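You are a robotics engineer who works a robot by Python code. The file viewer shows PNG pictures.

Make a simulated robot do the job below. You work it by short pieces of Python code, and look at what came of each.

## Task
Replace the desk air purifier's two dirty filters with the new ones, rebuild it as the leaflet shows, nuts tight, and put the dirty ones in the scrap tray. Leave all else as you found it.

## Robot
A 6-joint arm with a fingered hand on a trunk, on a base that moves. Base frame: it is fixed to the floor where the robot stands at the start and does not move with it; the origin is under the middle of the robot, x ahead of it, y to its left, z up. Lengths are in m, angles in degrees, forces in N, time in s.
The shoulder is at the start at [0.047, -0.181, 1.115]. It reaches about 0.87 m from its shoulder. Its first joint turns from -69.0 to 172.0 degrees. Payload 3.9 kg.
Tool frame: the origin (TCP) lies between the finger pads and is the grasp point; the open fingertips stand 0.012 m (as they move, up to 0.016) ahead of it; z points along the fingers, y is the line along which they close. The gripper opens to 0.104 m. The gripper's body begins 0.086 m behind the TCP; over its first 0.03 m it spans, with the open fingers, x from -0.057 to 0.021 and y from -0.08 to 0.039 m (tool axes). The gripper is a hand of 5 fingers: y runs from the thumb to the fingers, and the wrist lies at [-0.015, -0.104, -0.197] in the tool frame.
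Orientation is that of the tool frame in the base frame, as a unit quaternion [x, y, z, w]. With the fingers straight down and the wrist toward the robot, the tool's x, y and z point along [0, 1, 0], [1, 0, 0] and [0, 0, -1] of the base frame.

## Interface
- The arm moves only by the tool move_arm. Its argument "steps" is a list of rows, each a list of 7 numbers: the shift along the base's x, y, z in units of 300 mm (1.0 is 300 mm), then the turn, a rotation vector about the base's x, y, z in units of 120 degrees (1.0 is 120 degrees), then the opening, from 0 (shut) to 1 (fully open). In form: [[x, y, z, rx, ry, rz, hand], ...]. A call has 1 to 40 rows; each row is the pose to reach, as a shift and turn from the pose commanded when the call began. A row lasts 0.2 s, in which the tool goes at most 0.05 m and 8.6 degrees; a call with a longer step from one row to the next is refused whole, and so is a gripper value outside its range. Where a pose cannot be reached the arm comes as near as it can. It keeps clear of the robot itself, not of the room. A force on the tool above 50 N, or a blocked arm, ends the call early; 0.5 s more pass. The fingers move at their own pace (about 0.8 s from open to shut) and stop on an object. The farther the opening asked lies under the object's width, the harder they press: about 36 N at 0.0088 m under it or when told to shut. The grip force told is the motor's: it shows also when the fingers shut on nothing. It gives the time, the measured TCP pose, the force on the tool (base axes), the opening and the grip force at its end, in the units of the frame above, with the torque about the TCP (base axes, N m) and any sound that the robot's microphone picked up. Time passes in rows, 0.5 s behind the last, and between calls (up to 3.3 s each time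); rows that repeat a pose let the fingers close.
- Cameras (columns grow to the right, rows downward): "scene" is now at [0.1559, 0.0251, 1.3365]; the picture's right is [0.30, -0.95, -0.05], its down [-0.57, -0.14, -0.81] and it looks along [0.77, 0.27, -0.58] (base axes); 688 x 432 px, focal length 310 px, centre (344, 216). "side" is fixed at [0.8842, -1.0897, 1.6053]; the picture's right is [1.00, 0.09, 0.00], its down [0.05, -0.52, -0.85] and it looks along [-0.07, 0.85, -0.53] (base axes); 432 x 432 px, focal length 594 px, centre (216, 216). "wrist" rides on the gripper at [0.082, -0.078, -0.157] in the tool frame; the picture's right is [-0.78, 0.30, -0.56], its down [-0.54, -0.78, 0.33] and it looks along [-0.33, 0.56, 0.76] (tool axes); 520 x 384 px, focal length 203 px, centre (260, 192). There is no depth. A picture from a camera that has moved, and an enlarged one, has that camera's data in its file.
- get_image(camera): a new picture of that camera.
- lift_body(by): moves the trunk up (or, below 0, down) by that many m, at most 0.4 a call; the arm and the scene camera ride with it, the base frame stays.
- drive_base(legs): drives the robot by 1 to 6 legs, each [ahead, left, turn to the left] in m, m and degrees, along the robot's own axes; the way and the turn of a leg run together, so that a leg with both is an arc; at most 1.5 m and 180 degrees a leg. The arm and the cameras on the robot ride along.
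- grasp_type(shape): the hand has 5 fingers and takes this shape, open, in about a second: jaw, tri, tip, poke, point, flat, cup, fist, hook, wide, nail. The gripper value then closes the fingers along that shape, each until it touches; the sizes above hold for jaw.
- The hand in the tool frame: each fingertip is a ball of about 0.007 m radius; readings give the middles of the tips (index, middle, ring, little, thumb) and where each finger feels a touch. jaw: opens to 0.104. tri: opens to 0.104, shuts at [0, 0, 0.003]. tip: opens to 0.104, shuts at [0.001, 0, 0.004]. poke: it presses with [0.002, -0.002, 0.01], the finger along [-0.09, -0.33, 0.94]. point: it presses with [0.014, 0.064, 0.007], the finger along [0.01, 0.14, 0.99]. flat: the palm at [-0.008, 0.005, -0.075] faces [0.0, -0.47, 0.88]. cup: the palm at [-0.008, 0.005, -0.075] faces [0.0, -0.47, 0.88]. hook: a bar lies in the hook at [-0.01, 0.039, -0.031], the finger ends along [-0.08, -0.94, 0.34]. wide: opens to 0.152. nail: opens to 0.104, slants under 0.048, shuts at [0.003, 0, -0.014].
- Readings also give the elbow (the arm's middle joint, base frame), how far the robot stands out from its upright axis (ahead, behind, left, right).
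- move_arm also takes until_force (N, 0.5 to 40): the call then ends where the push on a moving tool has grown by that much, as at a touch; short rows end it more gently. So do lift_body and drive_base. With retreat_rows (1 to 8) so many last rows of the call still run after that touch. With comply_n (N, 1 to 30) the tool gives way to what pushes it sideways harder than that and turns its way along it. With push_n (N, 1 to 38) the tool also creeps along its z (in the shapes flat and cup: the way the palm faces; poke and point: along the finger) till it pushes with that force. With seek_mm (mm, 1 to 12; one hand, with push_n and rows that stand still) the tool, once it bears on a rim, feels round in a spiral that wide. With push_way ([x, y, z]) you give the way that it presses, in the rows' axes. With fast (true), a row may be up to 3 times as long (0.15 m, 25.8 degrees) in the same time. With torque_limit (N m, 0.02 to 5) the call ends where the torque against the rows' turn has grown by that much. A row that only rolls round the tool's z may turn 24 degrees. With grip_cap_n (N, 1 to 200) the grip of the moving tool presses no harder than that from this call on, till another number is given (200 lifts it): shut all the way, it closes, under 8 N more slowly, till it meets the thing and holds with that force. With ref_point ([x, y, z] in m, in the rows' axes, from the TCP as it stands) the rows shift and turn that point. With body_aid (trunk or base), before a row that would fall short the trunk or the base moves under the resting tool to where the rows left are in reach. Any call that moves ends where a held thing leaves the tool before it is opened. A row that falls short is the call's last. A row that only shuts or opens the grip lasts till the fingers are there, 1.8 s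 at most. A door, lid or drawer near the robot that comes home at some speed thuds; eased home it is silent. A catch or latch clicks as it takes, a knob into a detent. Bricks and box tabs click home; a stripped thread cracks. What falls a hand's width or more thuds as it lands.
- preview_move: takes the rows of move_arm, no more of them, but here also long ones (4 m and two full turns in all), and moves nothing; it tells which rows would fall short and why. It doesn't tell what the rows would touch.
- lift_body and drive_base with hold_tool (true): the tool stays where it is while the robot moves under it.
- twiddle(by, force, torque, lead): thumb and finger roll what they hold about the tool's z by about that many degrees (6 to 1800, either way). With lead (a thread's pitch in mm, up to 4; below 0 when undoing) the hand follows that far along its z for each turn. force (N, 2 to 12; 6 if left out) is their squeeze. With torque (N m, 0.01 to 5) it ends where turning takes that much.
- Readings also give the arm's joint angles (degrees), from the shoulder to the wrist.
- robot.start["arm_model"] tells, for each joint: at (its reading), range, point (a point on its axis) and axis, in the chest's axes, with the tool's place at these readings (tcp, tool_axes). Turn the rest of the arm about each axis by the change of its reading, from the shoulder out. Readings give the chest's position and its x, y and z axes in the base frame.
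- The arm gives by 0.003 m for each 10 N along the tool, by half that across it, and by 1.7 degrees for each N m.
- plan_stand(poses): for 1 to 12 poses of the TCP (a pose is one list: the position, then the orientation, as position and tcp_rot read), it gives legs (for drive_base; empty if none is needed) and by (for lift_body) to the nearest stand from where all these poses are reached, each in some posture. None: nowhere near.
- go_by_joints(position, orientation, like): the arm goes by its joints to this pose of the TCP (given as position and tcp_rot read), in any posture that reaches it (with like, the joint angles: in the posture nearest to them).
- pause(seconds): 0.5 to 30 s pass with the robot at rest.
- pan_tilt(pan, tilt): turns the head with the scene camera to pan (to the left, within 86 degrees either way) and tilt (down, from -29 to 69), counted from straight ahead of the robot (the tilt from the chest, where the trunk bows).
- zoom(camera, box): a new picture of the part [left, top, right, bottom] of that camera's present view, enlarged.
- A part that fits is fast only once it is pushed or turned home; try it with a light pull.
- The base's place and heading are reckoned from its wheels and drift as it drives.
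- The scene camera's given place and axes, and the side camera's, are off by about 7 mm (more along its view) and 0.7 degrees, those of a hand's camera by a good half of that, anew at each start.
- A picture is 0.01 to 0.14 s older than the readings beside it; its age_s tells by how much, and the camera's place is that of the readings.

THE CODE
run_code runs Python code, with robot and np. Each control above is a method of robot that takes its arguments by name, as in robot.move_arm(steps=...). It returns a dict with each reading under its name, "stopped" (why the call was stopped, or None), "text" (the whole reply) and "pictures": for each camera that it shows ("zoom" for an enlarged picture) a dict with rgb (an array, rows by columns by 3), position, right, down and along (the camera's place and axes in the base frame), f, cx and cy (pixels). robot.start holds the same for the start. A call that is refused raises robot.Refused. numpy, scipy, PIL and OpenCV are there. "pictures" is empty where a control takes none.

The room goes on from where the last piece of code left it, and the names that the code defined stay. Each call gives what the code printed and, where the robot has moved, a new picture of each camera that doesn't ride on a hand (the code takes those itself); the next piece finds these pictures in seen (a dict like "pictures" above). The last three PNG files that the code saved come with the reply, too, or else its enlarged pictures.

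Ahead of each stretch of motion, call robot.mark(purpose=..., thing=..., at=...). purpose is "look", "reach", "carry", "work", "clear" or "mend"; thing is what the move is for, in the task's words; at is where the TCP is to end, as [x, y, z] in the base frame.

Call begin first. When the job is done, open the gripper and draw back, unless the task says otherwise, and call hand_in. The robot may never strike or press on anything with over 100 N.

Request:
begin()

```text
The code runs in /workdir/runs/start0.
t: 0.0
position: [0.5419, -0.4514, 1.0644]
tcp_rot: [0.707, 0.707, 0.0, -0.001]
contact_force: [-0.2, -0.7, -1.0]
wrist_torque: [-0.01, -0.01, 0.04]
gripper_width: 0.1035
gripper_force: 0.0
shape: jaw
fingertips: [[0.0053, 0.0573, 0.0028], [-0.011, 0.059, 0.0036], [-0.0278, 0.0595, 0.0], [-0.0431, 0.0564, -0.0193], [0.0002, -0.059, 0.0025]]
joint angles: [-6.0, 136.7, 0.0, 97.6, 128.9, -33.7, 9.5]
elbow: [0.1347, -0.4105, 1.3399]
trunk travel left (down, up): [-0.225, 0.232]
robot x, y, heading: [-0.0011, 0.0015, -0.3]
stands out: [0.619, 0.284, 0.284, 0.514]
chest position: [0.0098, -0.0037, 1.1199]
chest axes: [[0.9897, 0.0005, -0.1429], [0.0, 1.0, 0.0036], [0.1429, -0.0036, 0.9897]]
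head pan, tilt: [17.7, 27.9]
at 0 s; pictures: scene, side
```

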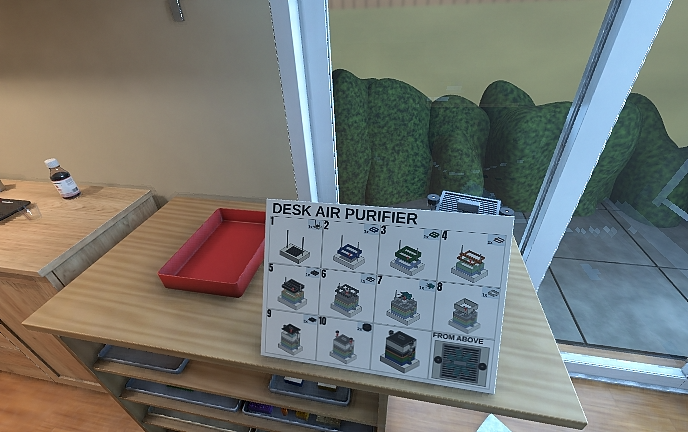

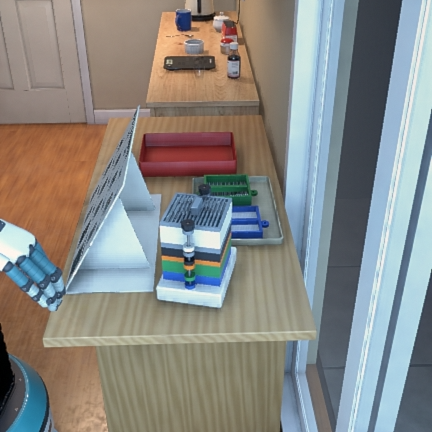

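```python
from PIL import Image
import json
def save(p,name,scale=1):
    im=Image.fromarray(p['rgb'] if isinstance(p,dict) else p)
    if scale!=1: im=im.resize((int(im.width*scale),int(im.height*scale)),Image.LANCZOS)
    im.save(name)
def zoom(cam,box,name=None):
    r=robot.zoom(camera=cam,box=box); p=r['pictures']['zoom']
    if name: save(p,name)
    return p
print(robot.start.keys())
print(robot.start['arm_model'])
for k,p in robot.start['pictures'].items():
    print(k,{a:b for a,b in p.items() if a!='rgb'})
z=zoom('scene',[255,190,520,400],'a.png'); print(z['rgb'].shape)
z=zoom('side',[140,160,300,320],'b.png'); print(z['rgb'].shape)
```

```text
dict_keys(['stopped', 'text', 't', 'position', 'tcp_rot', 'contact_force', 'wrist_torque', 'gripper_width', 'gripper_force', 'shape', 'fingertips', 'joint angles', 'elbow', 'trunk travel left (down, up)', 'robot x, y, heading', 'stands out', 'chest position', 'chest axes', 'head pan, tilt', 'pictures', 'arm_model'])
{'at': [-6.01, 136.75, 0.0, 97.6, 128.93, -33.68, 9.5], 'range': [[-66.0, 170.0], [-23.0, 147.0], [0.0, 0.0], [2.0, 144.0], [-164.0, 164.0], [-115.0, 115.0], [-172.0, 172.0]], 'point': [[0.038, -0.1076, 0.0013], [0.038, -0.1773, 0.0015], [0.0454, -0.245, 0.0737], [0.0924, -0.4032, 0.239], [0.1932, -0.4148, 0.2409], [0.4015, -0.4572, 0.2076], [0.4405, -0.4574, 0.1689]], 'axis': [[-0.0005, -1.0, 0.0036], [-0.9947, 0.0009, 0.1031], [0.0, 0.0, 0.0], [0.071, 0.7307, 0.679], [0.976, 0.0894, -0.1984], [0.1154, -0.9856, 0.1233], [0.7099, -0.005, -0.7042]], 'slides': [False, False, False, False, False, False, False], 'tcp': [0.5331, -0.4434, 0.0273], 'tool_axes': [[0.0009, 1.0, -0.0062], [0.9897, 0.0, 0.1431], [0.1431, -0.0062, -0.9897]]}
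scene {'position': array([0.1559, 0.0251, 1.3365]), 'right': array([ 0.3009, -0.9525, -0.0469]), 'down': array([-0.5672, -0.1392, -0.8117]), 'along': array([ 0.7666,  0.2708, -0.5822]), 'f': 309.9, 'cx': 344.0, 'cy': 216.0, 'age_s': 0.119}
wrist {'position': array([ 0.4655, -0.3695,  1.2213]), 'right': array([ 0.2975, -0.7762,  0.556 ]), 'down': array([-0.7774, -0.535 , -0.3309]), 'along': array([ 0.5543, -0.3337, -0.7624]), 'f': 203.1, 'cx': 260.0, 'cy': 192.0, 'age_s': 0.129}
side {'position': array([ 0.8842, -1.0897,  1.6053]), 'right': array([0.9963, 0.0856, 0.    ]), 'down': array([ 0.0451, -0.5247, -0.8501]), 'along': array([-0.0728,  0.847 , -0.5266]), 'f': 593.5, 'cx': 216.0, 'cy': 216.0, 'age_s': 0.116}
(432, 688, 3)
(432, 432, 3)
at 0 s; pictures: a.png, b.png
```

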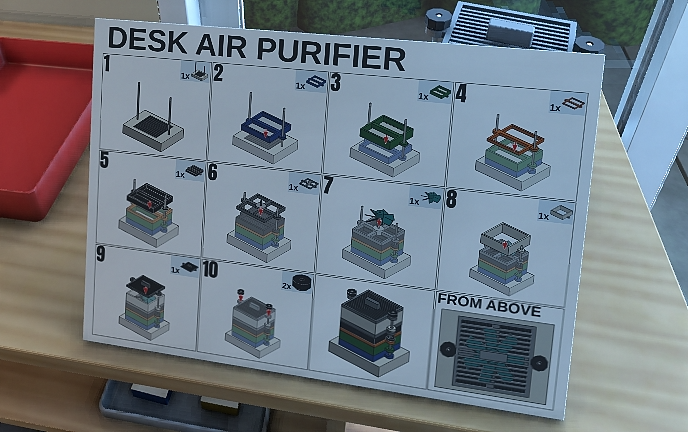

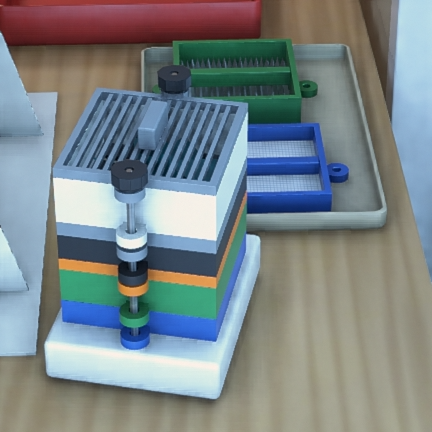

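```python
def crop(cam,box,name,s=2):
    z=zoom(cam,box); save(z,name,s); return z
crop('scene',[262,208,382,284],'a.png')
crop('scene',[374,218,504,300],'b.png')
crop('scene',[258,258,388,340],'c.png')
```

```text
at 0 s; pictures: a.png, b.png, c.png
```

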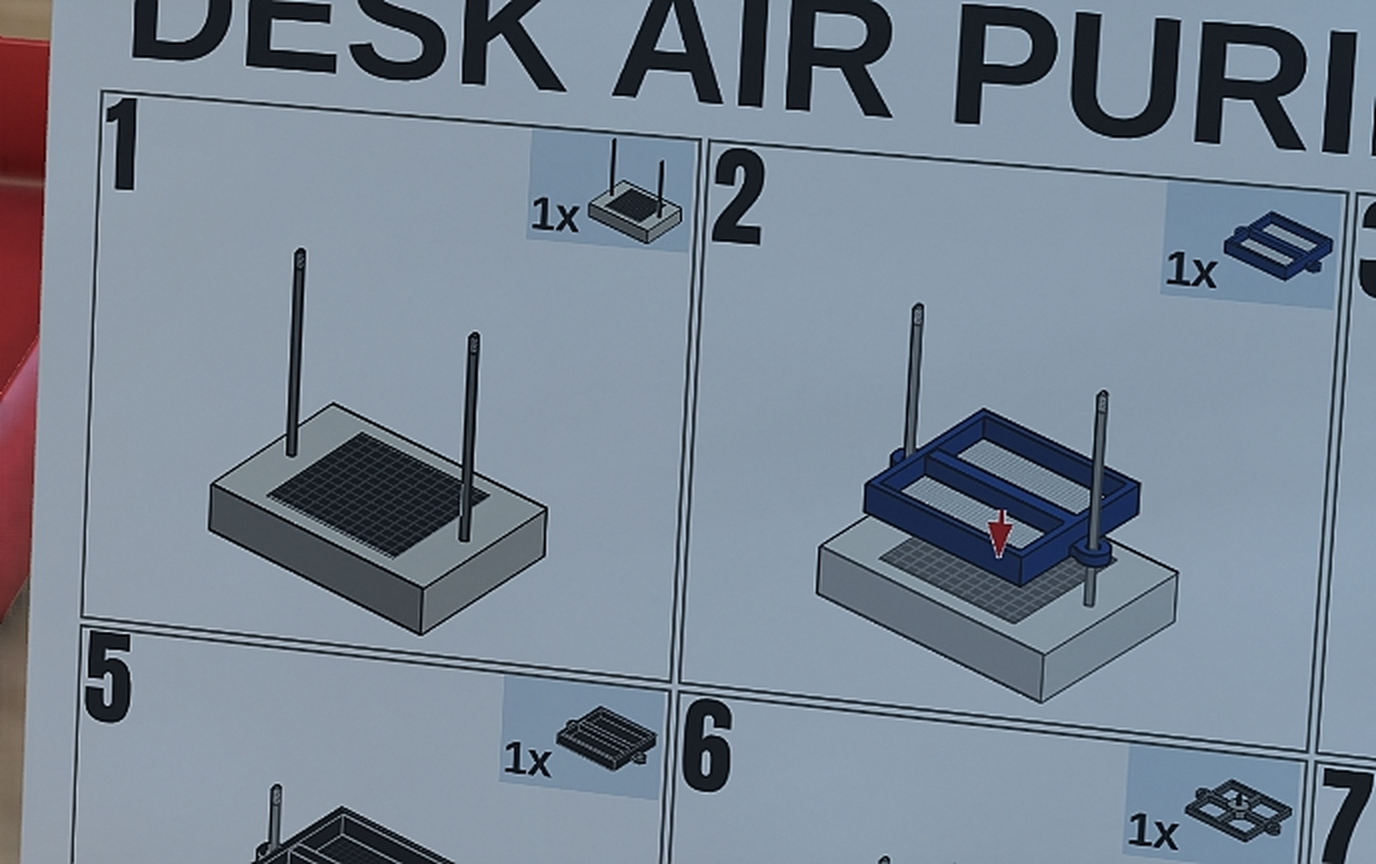

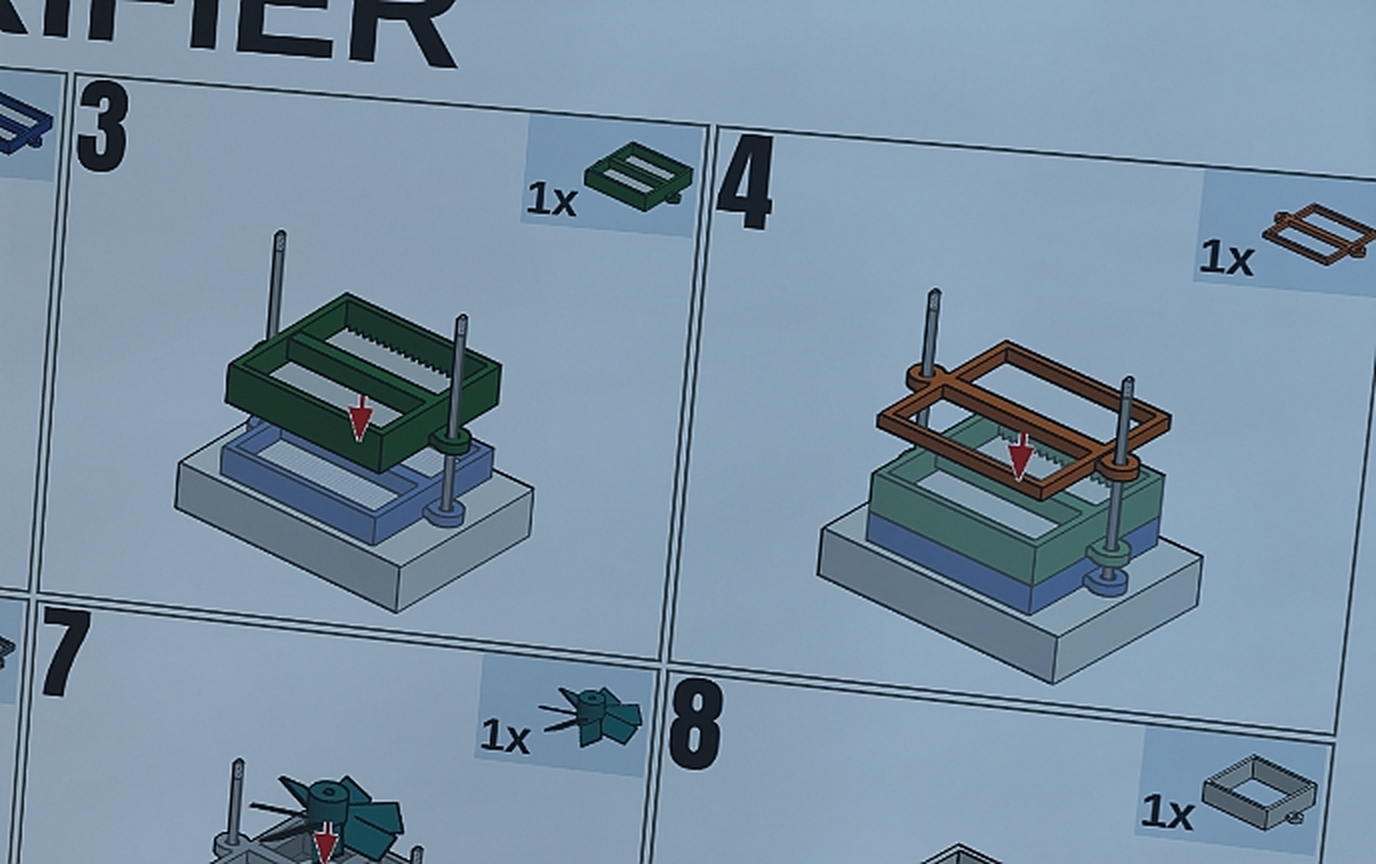

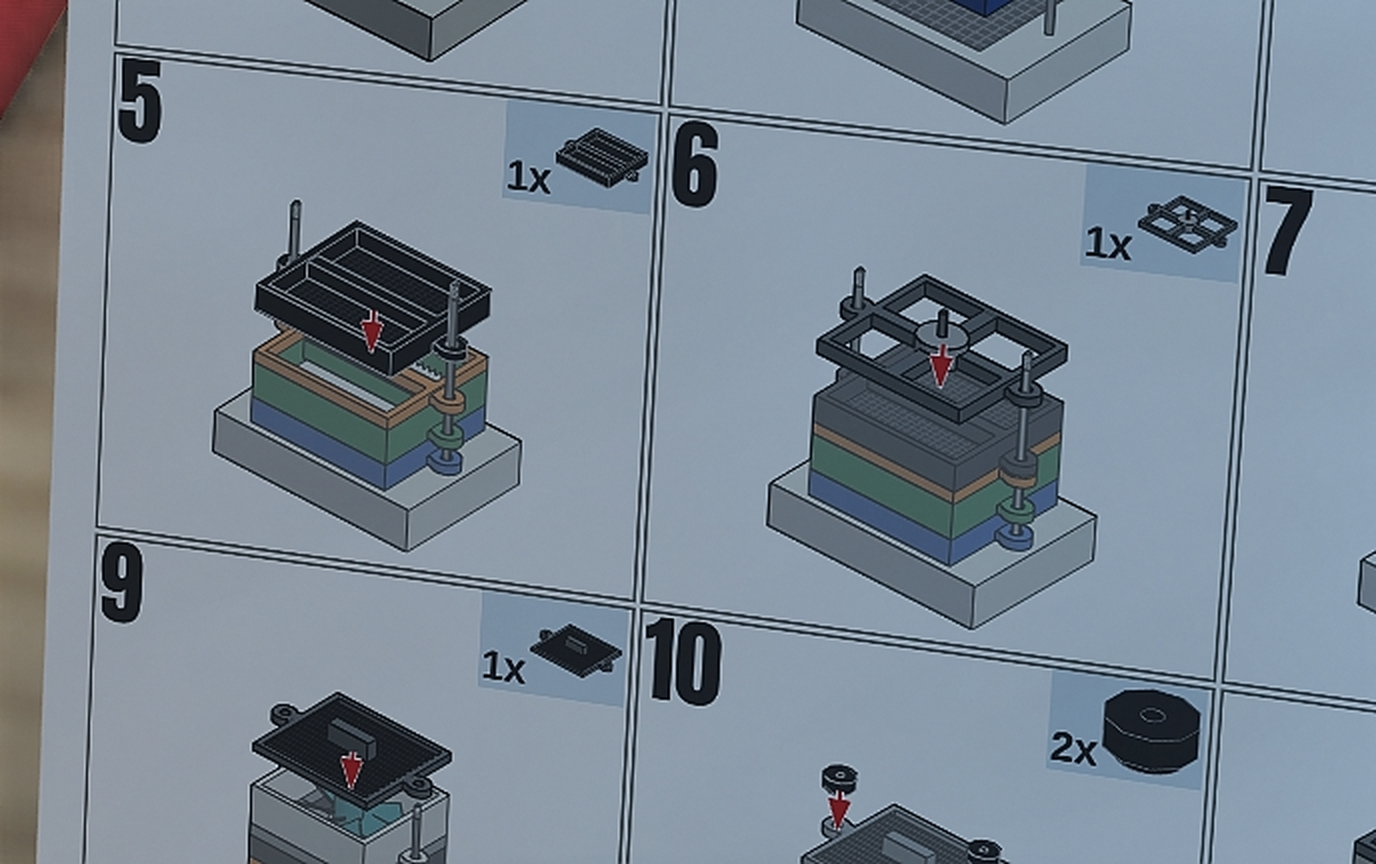

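```python
crop('scene',[368,268,498,350],'a.png')
crop('scene',[255,300,385,382],'b.png')
crop('scene',[368,315,498,397],'c.png')
```

```text
at 0 s; pictures: a.png, b.png, c.png
```

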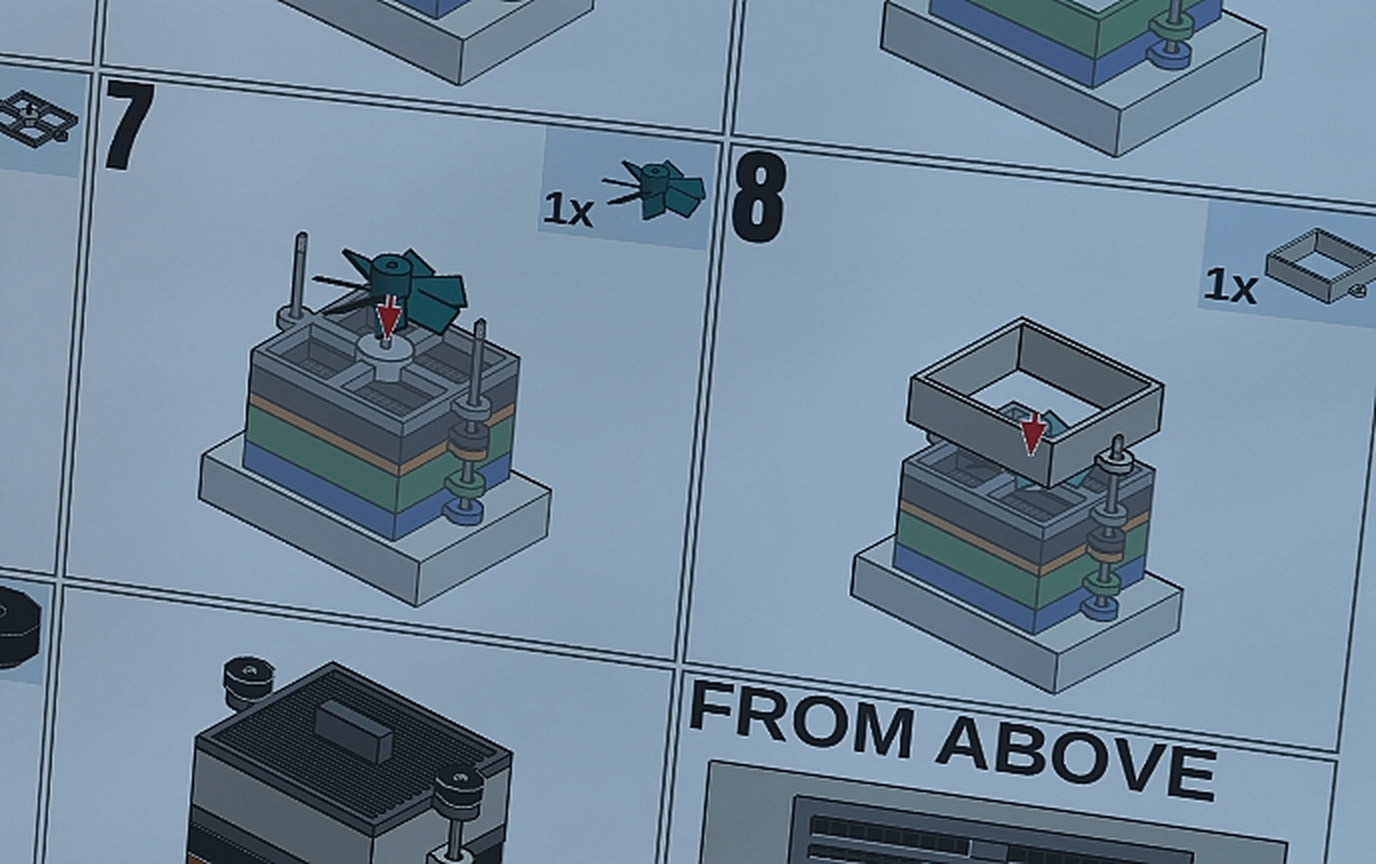

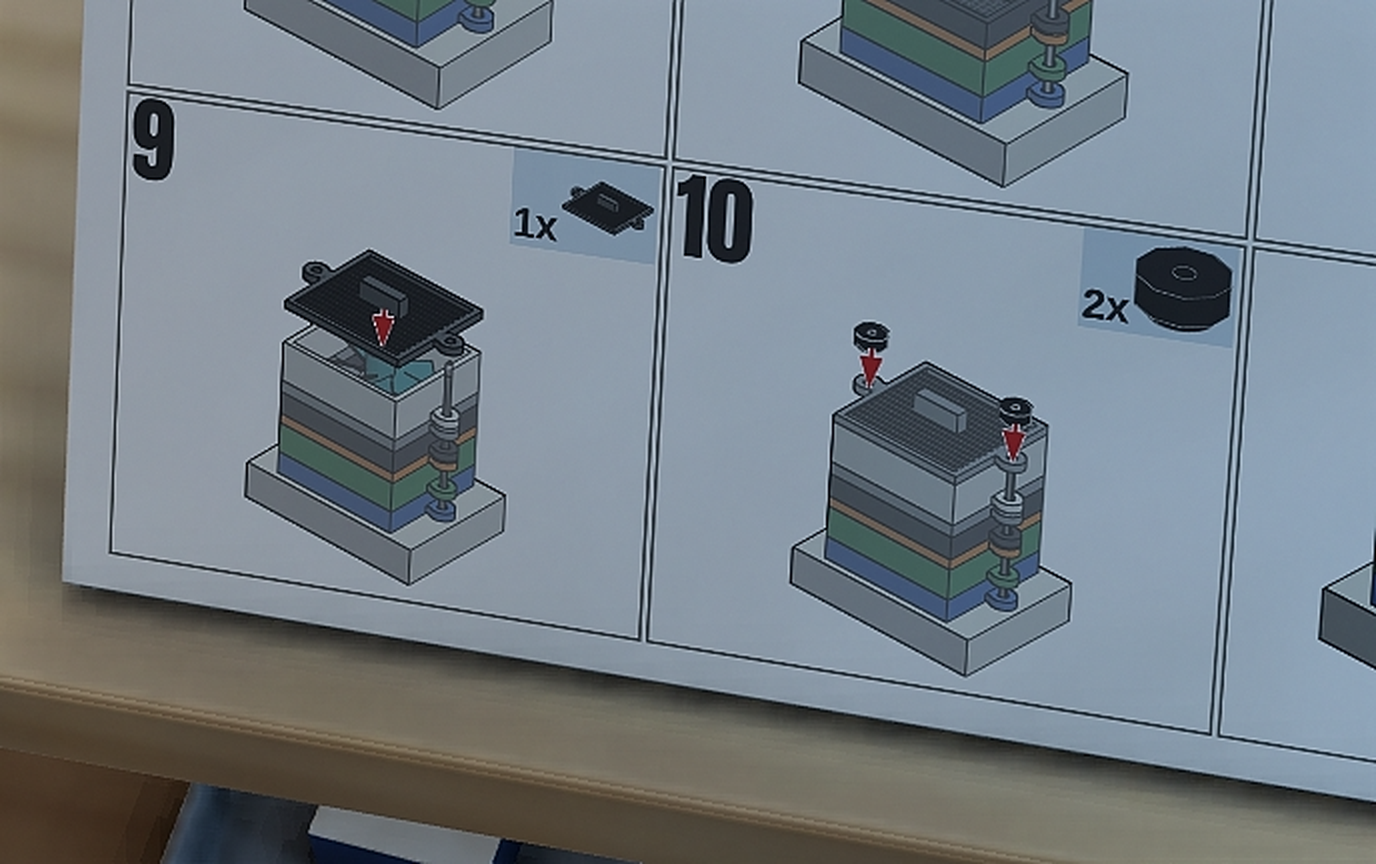

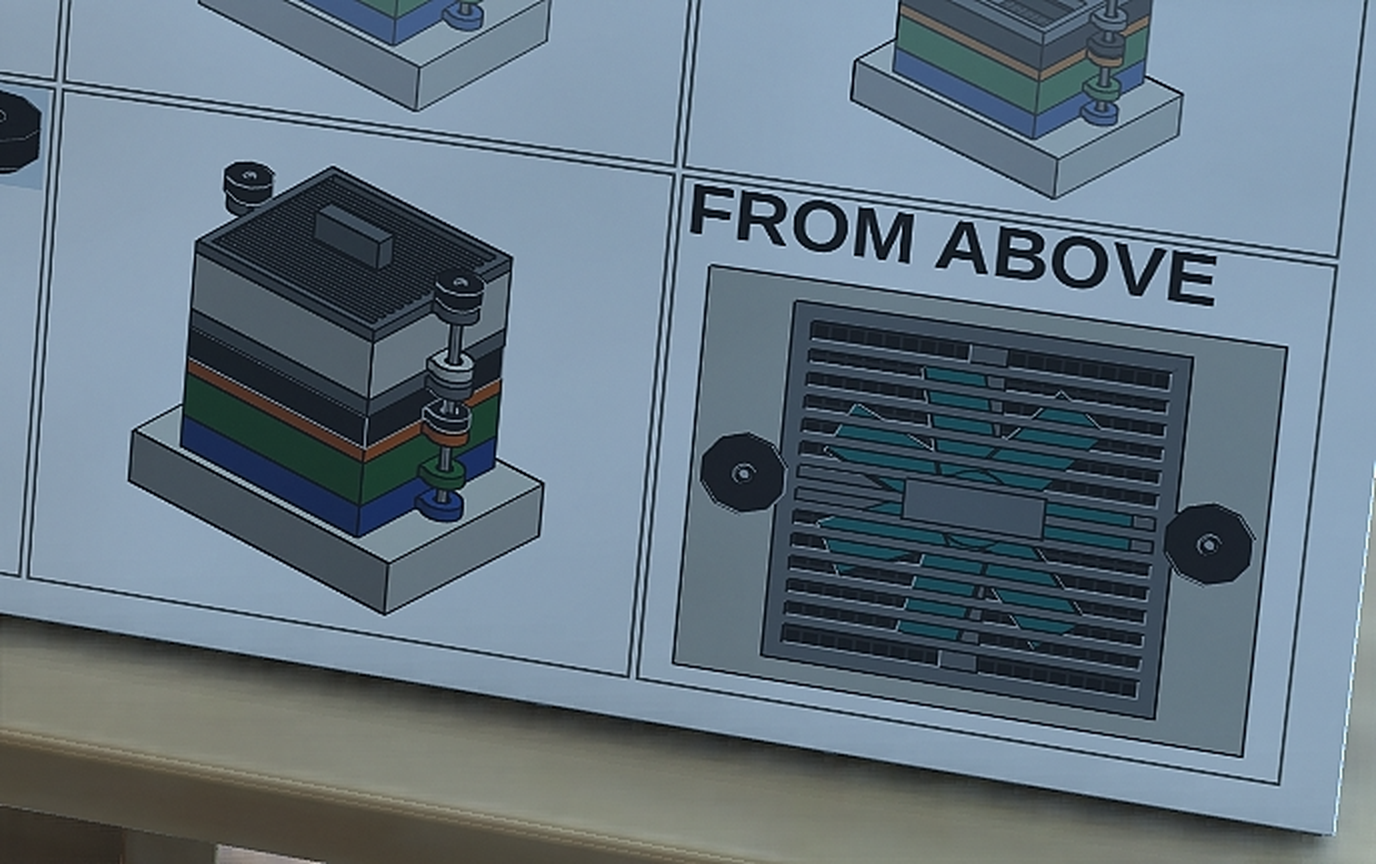

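```python
Z1=crop('side',[150,175,250,275],'a.png',2)
Z2=crop('side',[150,235,250,335],'b.png',2)
Z3=crop('side',[190,160,290,260],'c.png',2)
print({a:b for a,b in Z1.items() if a!='rgb'})
```

```text
{'position': array([ 0.8842, -1.0897,  1.6053]), 'right': array([0.9963, 0.0856, 0.    ]), 'down': array([ 0.0451, -0.5247, -0.8501]), 'along': array([-0.0728,  0.847 , -0.5266]), 'f': 2563.7, 'cx': 285.1, 'cy': 177.1, 'age_s': 0.116}
at 0 s; pictures: a.png, b.png, c.png
```

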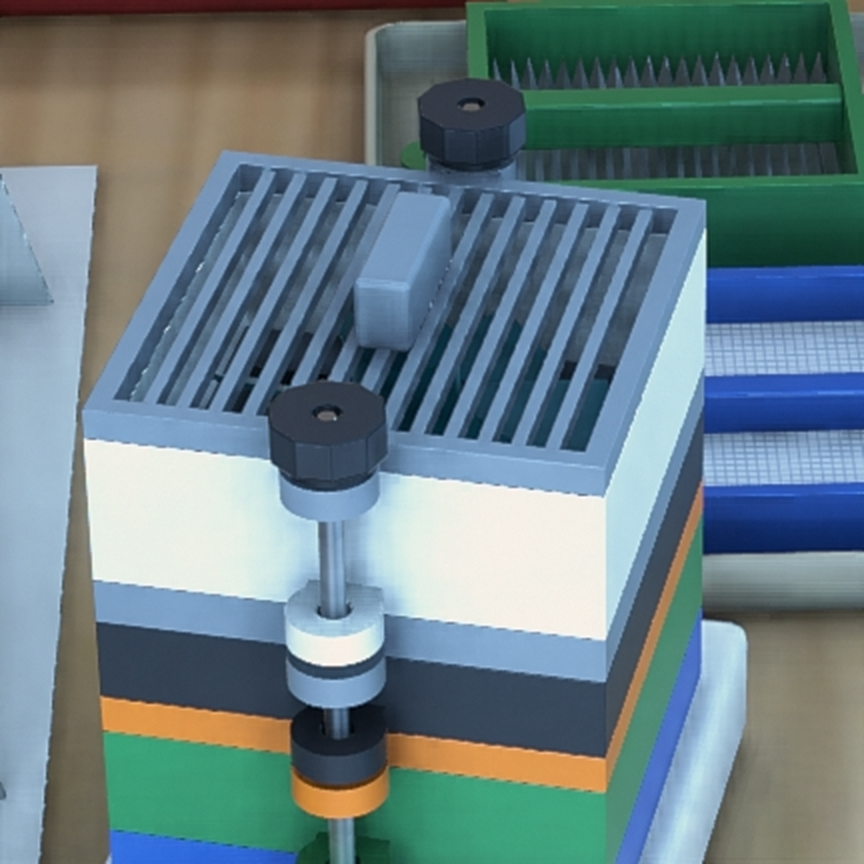

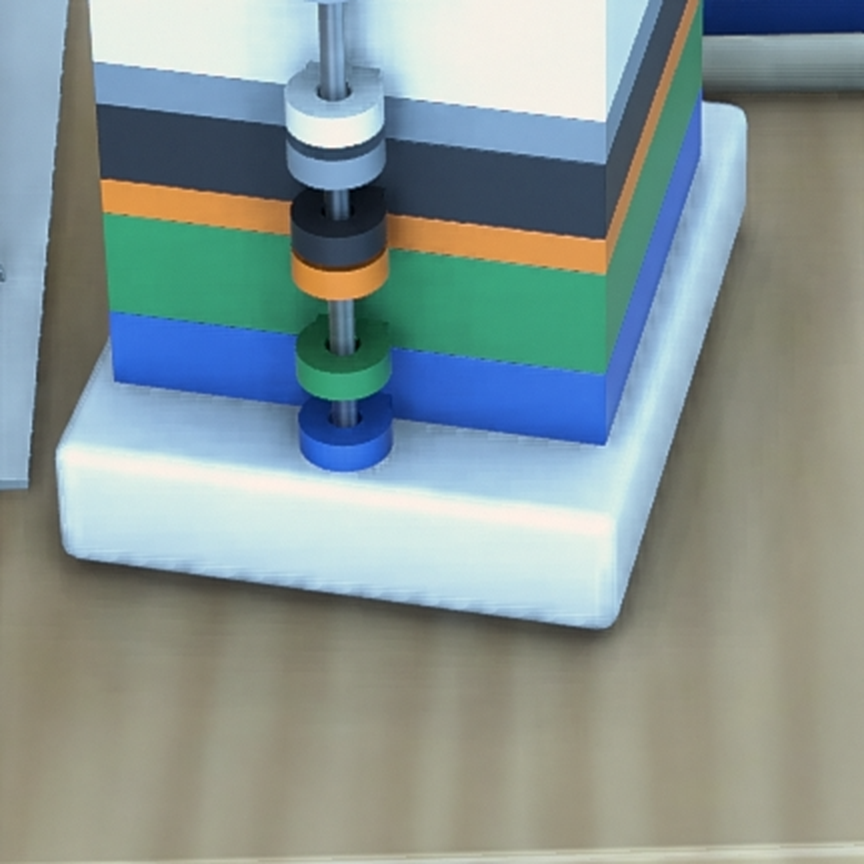

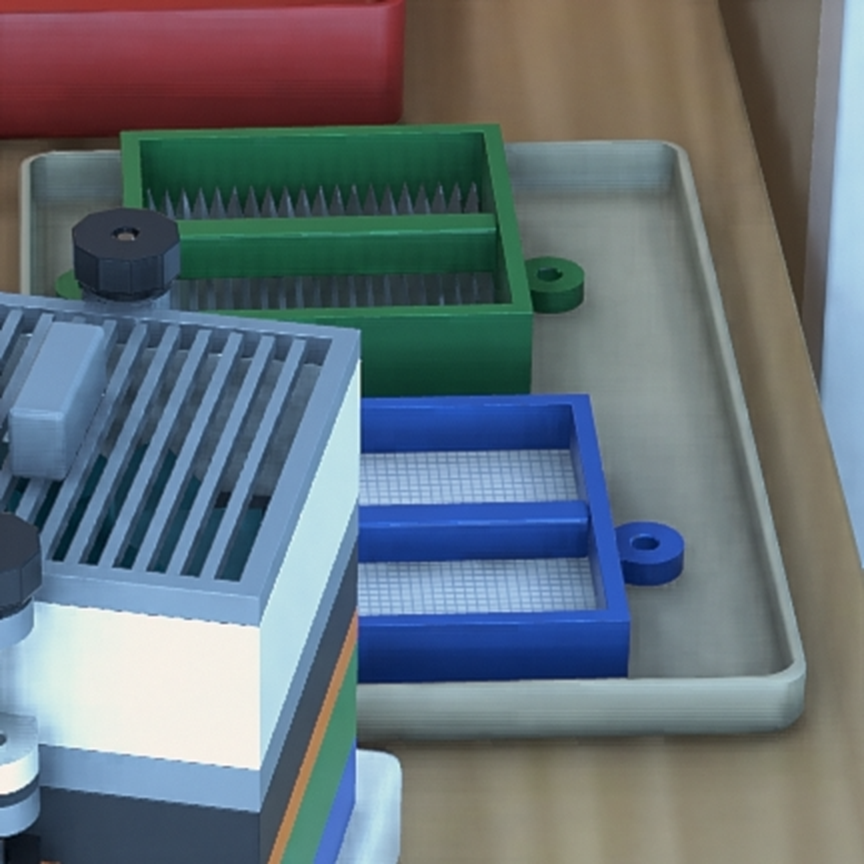

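```python
S0=robot.get_image(camera='side')['pictures']['side']; save(S0,'a.png',2.5)
W0=robot.get_image(camera='wrist')['pictures']['wrist']; save(W0,'b.png',2)
Z4=crop('scene',[415,175,530,240],'c.png',2)
```

```text
at 0 s; pictures: a.png, b.png, c.png
```

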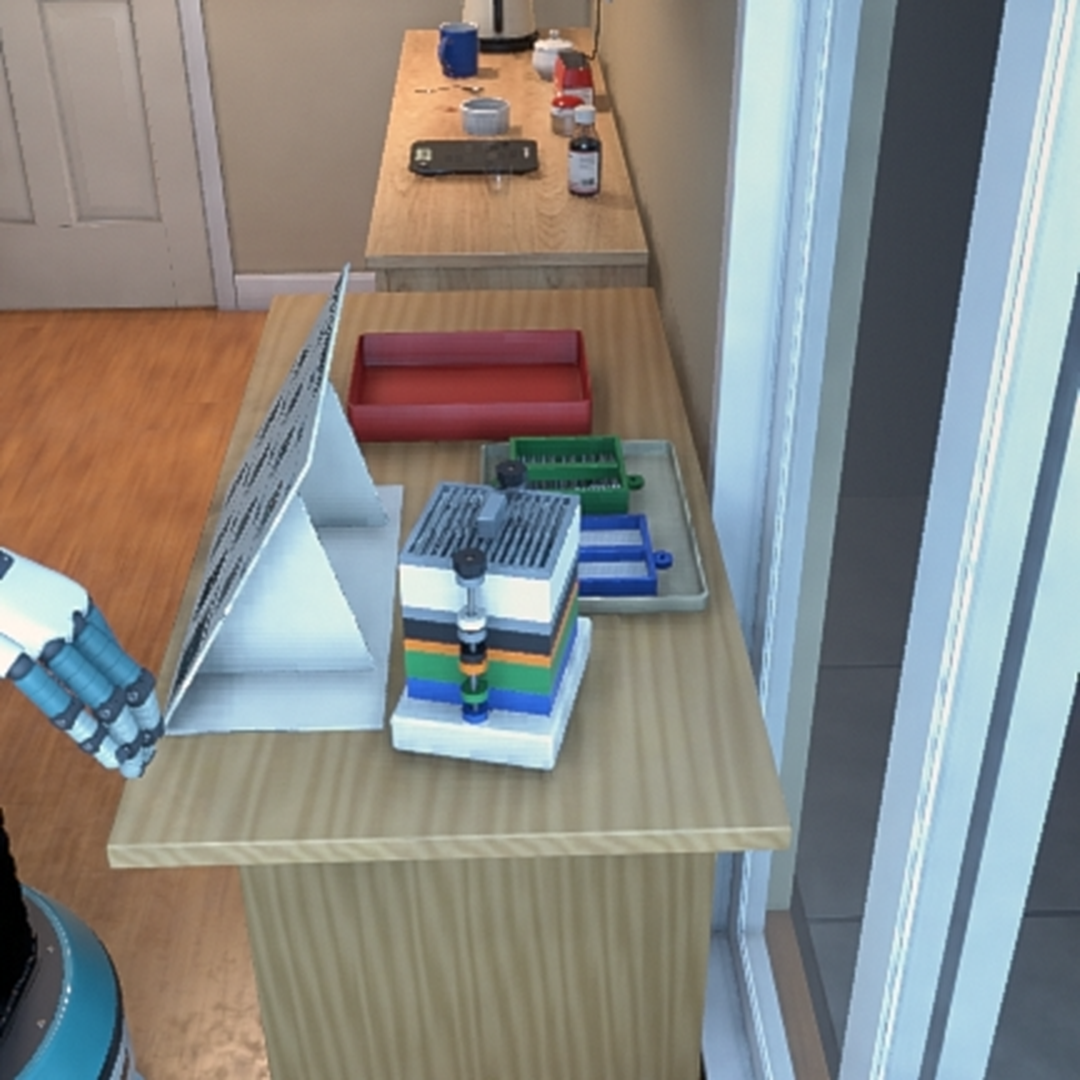

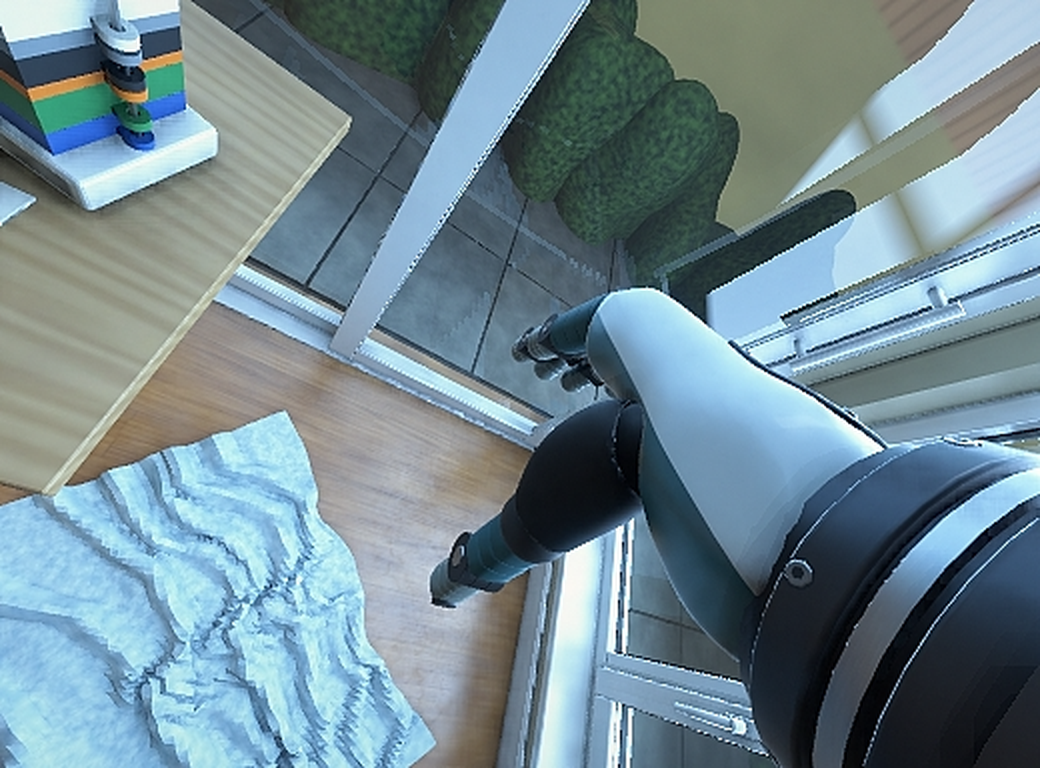

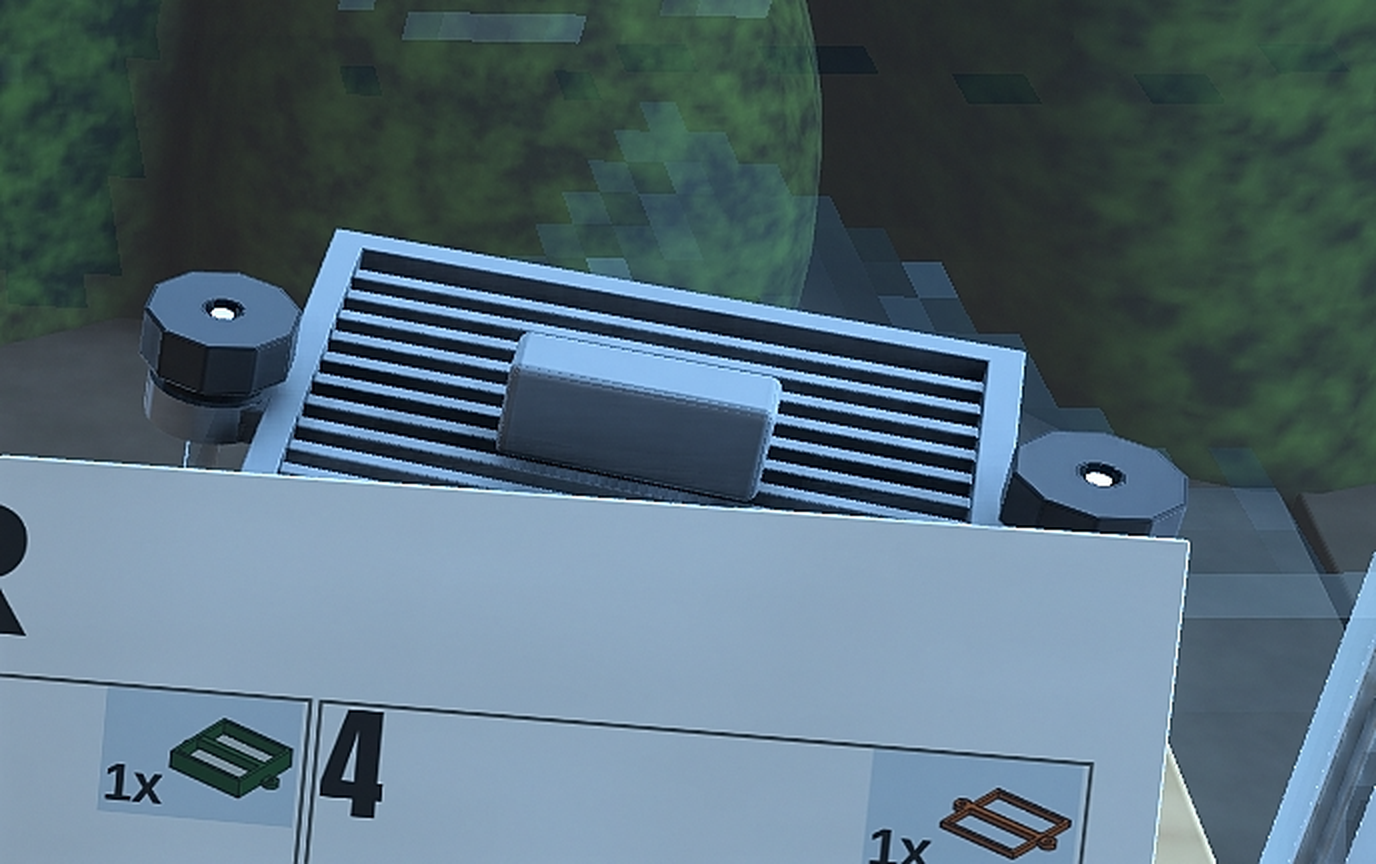

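```python
def ray(p,u,v,s=1):
    u=u/s; v=v/s
    d=p['along']+p['right']*(u-p['cx'])/p['f']+p['down']*(v-p['cy'])/p['f']
    return np.array(p['position']),d/np.linalg.norm(d)
def tri(*rays):
    A=np.zeros((3,3));b=np.zeros(3)
    for o,d in rays:
        M=np.eye(3)-np.outer(d,d);A+=M;b+=M@o
    x=np.linalg.solve(A,b)
    return x,[round(float(np.linalg.norm(np.cross(x-o,d))),4) for o,d in rays]
def onz(r,z):
    o,d=r; return o+d*(z-o[2])/d[2]
def proj(p,X,s=1):
    X=np.asarray(X)-p['position']
    z=X@p['along']
    return np.stack([(p['cx']+p['f']*(X@p['right'])/z)*s,(p['cy']+p['f']*(X@p['down'])/z)*s],-1)
np.set_printoptions(precision=4,suppress=True)
C0=robot.start['pictures']['scene']
print('far nut',tri(ray(Z1,471,105,2),ray(Z4,223,310,2)))
print('near nut',tri(ray(Z1,327,413,2),ray(Z4,1101,476,2)))
print('grille far back',tri(ray(Z1,705,199,2),ray(Z4,336,230,2)))
print('grille near back',tri(ray(Z1,604,467,2),ray(Z4,1026,352,2)))
print('table near back',tri(ray(S0,790,828,2.5),ray(W0,351,118,2),ray(C0,588,424)))
print('table near back',tri(ray(S0,790,828,2.5),ray(W0,351,118,2)))
print('table near front',tri(ray(S0,108,848,2.5),ray(W0,52,490,2),ray(C0,588,424)))
print('table far front',tri(ray(S0,272,296,2.5),ray(C0,22,323)))
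print('table far back',tri(ray(S0,655,288,2.5),ray(C0,177,194)))
print('leaflet top far',tri(ray(S0,347,264,2.5),ray(C0,267,199)))
print('leaflet top near',tri(ray(S0,308,470,2.5),ray(C0,514,216)))
print('leaflet bot near',tri(ray(S0,165,733,2.5),ray(C0,494,393)))
```

```text
far nut (array([0.759 , 0.0312, 0.973 ]), [0.0076, 0.0076])
near nut (array([ 0.7402, -0.1129,  0.9721]), [0.0073, 0.0073])
grille far back (array([0.819 , 0.0129, 0.9582]), [0.0085, 0.0085])
grille near back (array([ 0.8031, -0.1095,  0.9576]), [0.0082, 0.0082])
table near back (array([ 0.7858, -0.2617,  0.8092]), [0.2157, 0.1181, 0.3092])
table near back (array([ 1.0096, -0.173 ,  0.771 ]), [0.0003, 0.0003])
table near front (array([ 0.4639, -0.2473,  0.7739]), [0.0024, 0.0058, 0.0081])
table far front (array([0.3326, 0.8514, 0.7847]), [0.0026, 0.0026])
table far back (array([0.8756, 0.9119, 0.7866]), [0.0069, 0.0069])
leaflet top far (array([0.5644, 0.3171, 1.0448]), [0.0051, 0.0051])
leaflet top near (array([ 0.6153, -0.097 ,  1.0398]), [0.003, 0.003])
leaflet bot near (array([ 0.4676, -0.113 ,  0.7793]), [0.0053, 0.0053])
at 0 s; pictures: none, as the robot has not moved
```

```python
import cv2
def ortho(p,z,x0,x1,y0,y1,res=0.001):
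    # top view: up = +x, left=+y
    xs=np.arange(x1,x0,-res); ys=np.arange(y1,y0,-res)
    X,Y=np.meshgrid(xs,ys,indexing='ij')
    P=np.stack([X,Y,np.full_like(X,z)],-1)
    uv=proj(p,P).astype(np.float32)-0.5
    bad=((P-p['position'])@p['along'])<0.01
    uv[bad]=-100
    im=cv2.remap(p['rgb'],uv[...,0],uv[...,1],cv2.INTER_CUBIC)
    return np.ascontiguousarray(im)
def grid(im,x0,x1,y0,y1,res,step=0.1):
    for x in np.arange(np.ceil(x0/step)*step,x1,step):
        r=int((x1-x)/res); cv2.line(im,(0,r),(im.shape[1],r),(255,255,0),1); cv2.putText(im,'%.2f'%x,(2,r-2),0,0.45,(255,0,255),1)
    for y in np.arange(np.ceil(y0/step)*step,y1,step):
        c=int((y1-y)/res); cv2.line(im,(c,0),(c,im.shape[0]),(255,255,0),1); cv2.putText(im,'%.2f'%y,(c+2,12),0,0.45,(255,0,255),1)
    return im
b=(0.25,1.1,-0.35,1.0)
save(grid(ortho(S0,0.775,*b),*b,0.001),'a.png')
b=(-0.4,1.6,-1.6,0.6)
save(grid(ortho(W0,0.0,*b,0.002),*b,0.002,0.2),'b.png')
b=(0.25,1.1,-0.35,1.0)
save(grid(ortho(C0,0.775,*b),*b,0.001),'c.png')
```

```text
at 0 s; pictures: a.png, b.png, c.png
```

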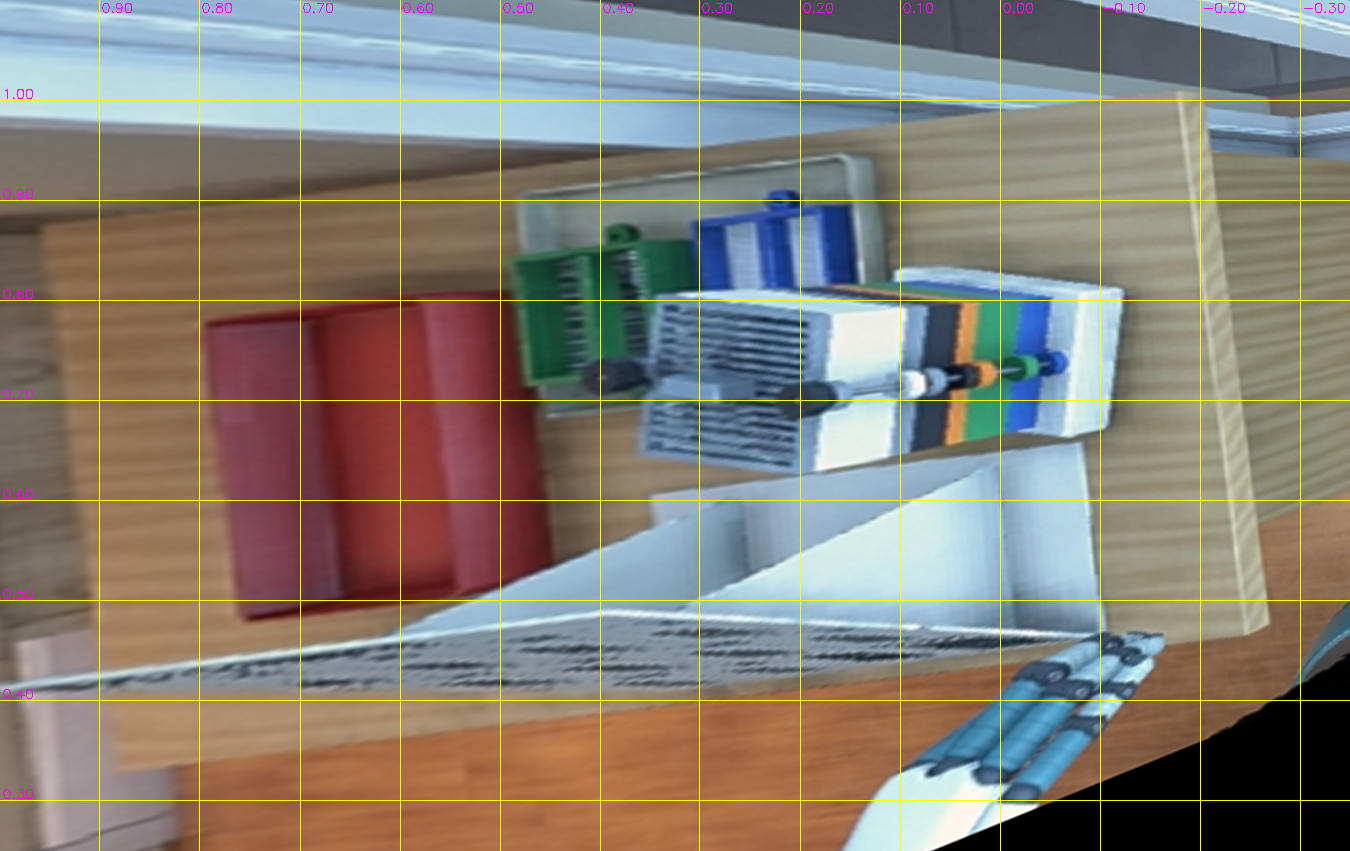

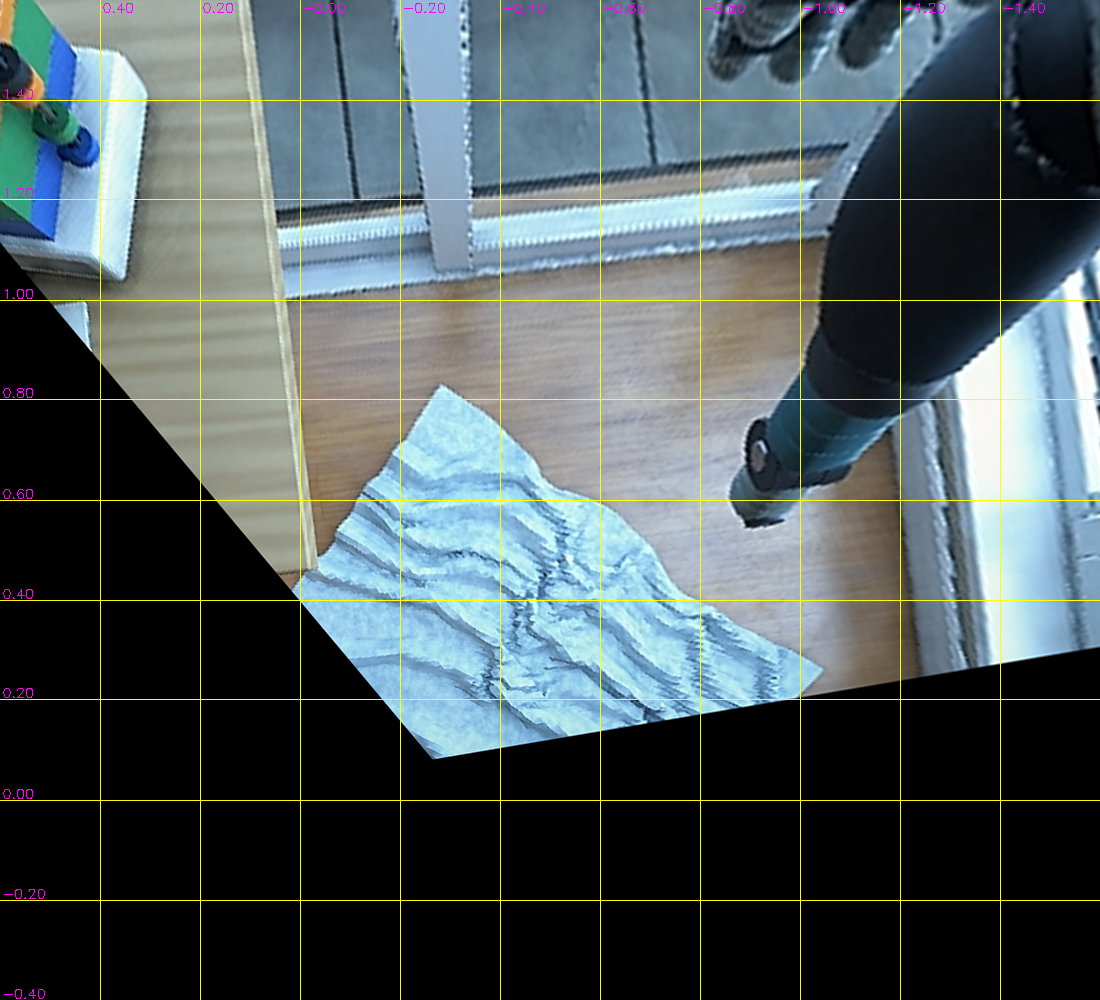

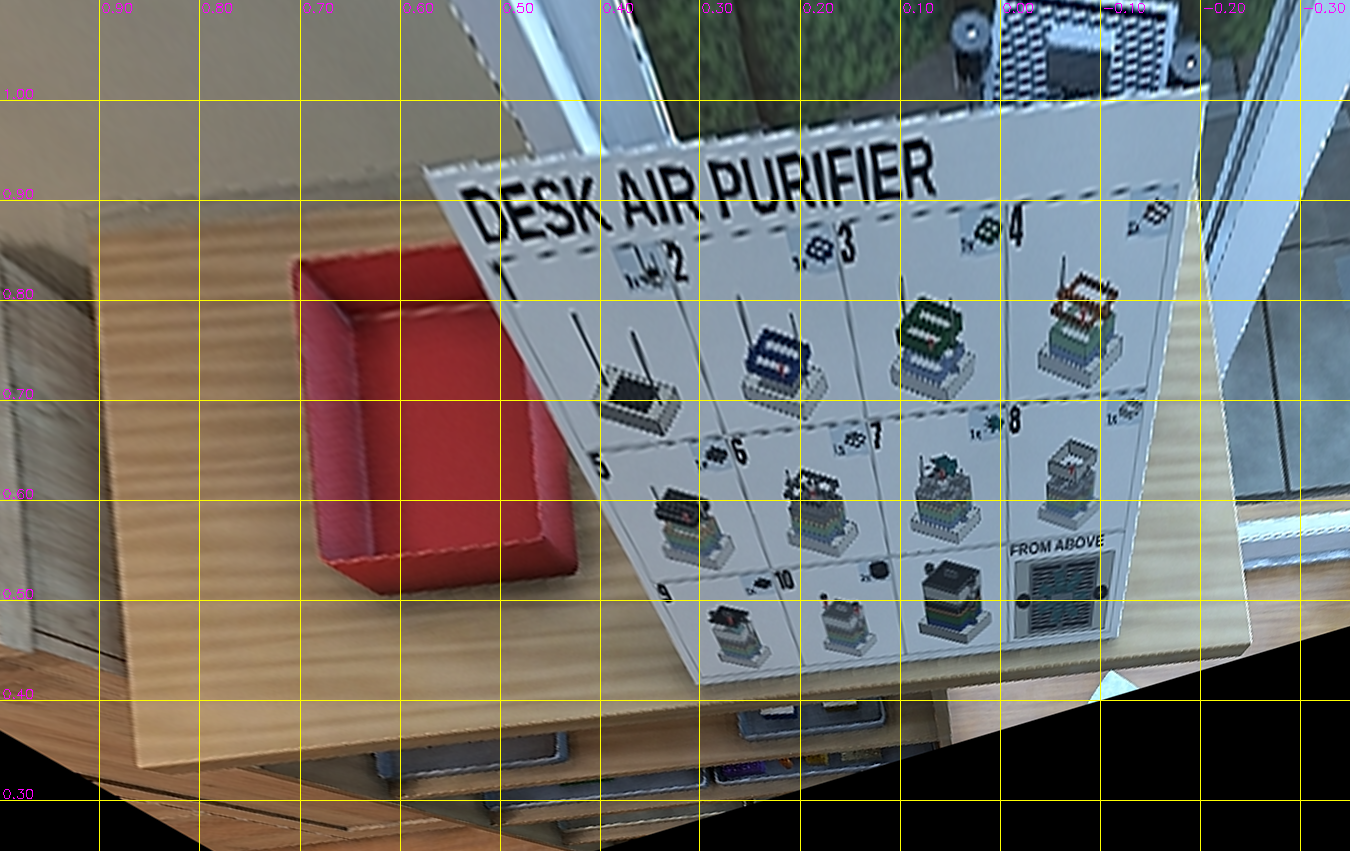

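```python
from scipy.spatial.transform import Rotation as Rot
from scipy.optimize import least_squares
def Rdown(yaw):
    # tool z down, tool y at heading yaw (deg)
    a=np.radians(yaw); y=np.array([np.cos(a),np.sin(a),0]); z=np.array([0,0,-1.]); x=np.cross(y,z)
    return np.stack([x,y,z],1)
def quat(R): return Rot.from_matrix(R).as_quat().tolist()
def pose(p,yaw): return list(map(float,p))+quat(Rdown(yaw))
sets={
 'purifier':[pose((0.745,-0.04,0.82),172.6),pose((0.745,-0.04,1.02),172.6)],
 'pur+new':[pose((0.745,-0.04,0.82),172.6),pose((0.745,-0.04,1.02),172.6),pose((0.835,0.19,0.795),97),pose((0.795,0.33,0.80),97)],
 'pur+new+red':[pose((0.745,-0.04,0.82),172.6),pose((0.745,-0.04,1.02),172.6),pose((0.835,0.19,0.795),97),pose((0.795,0.33,0.80),97),pose((0.70,0.52,0.80),97)],
 'front':[pose((0.745,-0.04,0.82),-7.4),pose((0.745,-0.04,1.02),-7.4),pose((0.835,0.19,0.795),97),pose((0.795,0.33,0.80),97),pose((0.70,0.52,0.80),7)],
 'red':[pose((0.72,0.54,0.80),7),pose((0.6,0.53,0.80),7)],
}
for k,v in sets.items():
    try:
        r=robot.plan_stand(poses=v); print(k,r['text'])
    except Exception as e: print(k,'ERR',e)
```

```text
purifier legs: [[0.15, -0.075, 0.0], [0.0, 0.0, 60.0]]
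by: 0.0
pur+new legs: [[0.6, -0.375, 0.0], [0.0, 0.0, 90.0]]
by: -0.1
pur+new+red legs: None
by: None
front legs: None
by: None
red legs: [[0.075, 0.375, 0.0], [0.0, 0.0, 30.0]]
by: 0.0
at 0 s; pictures: scene, side
```

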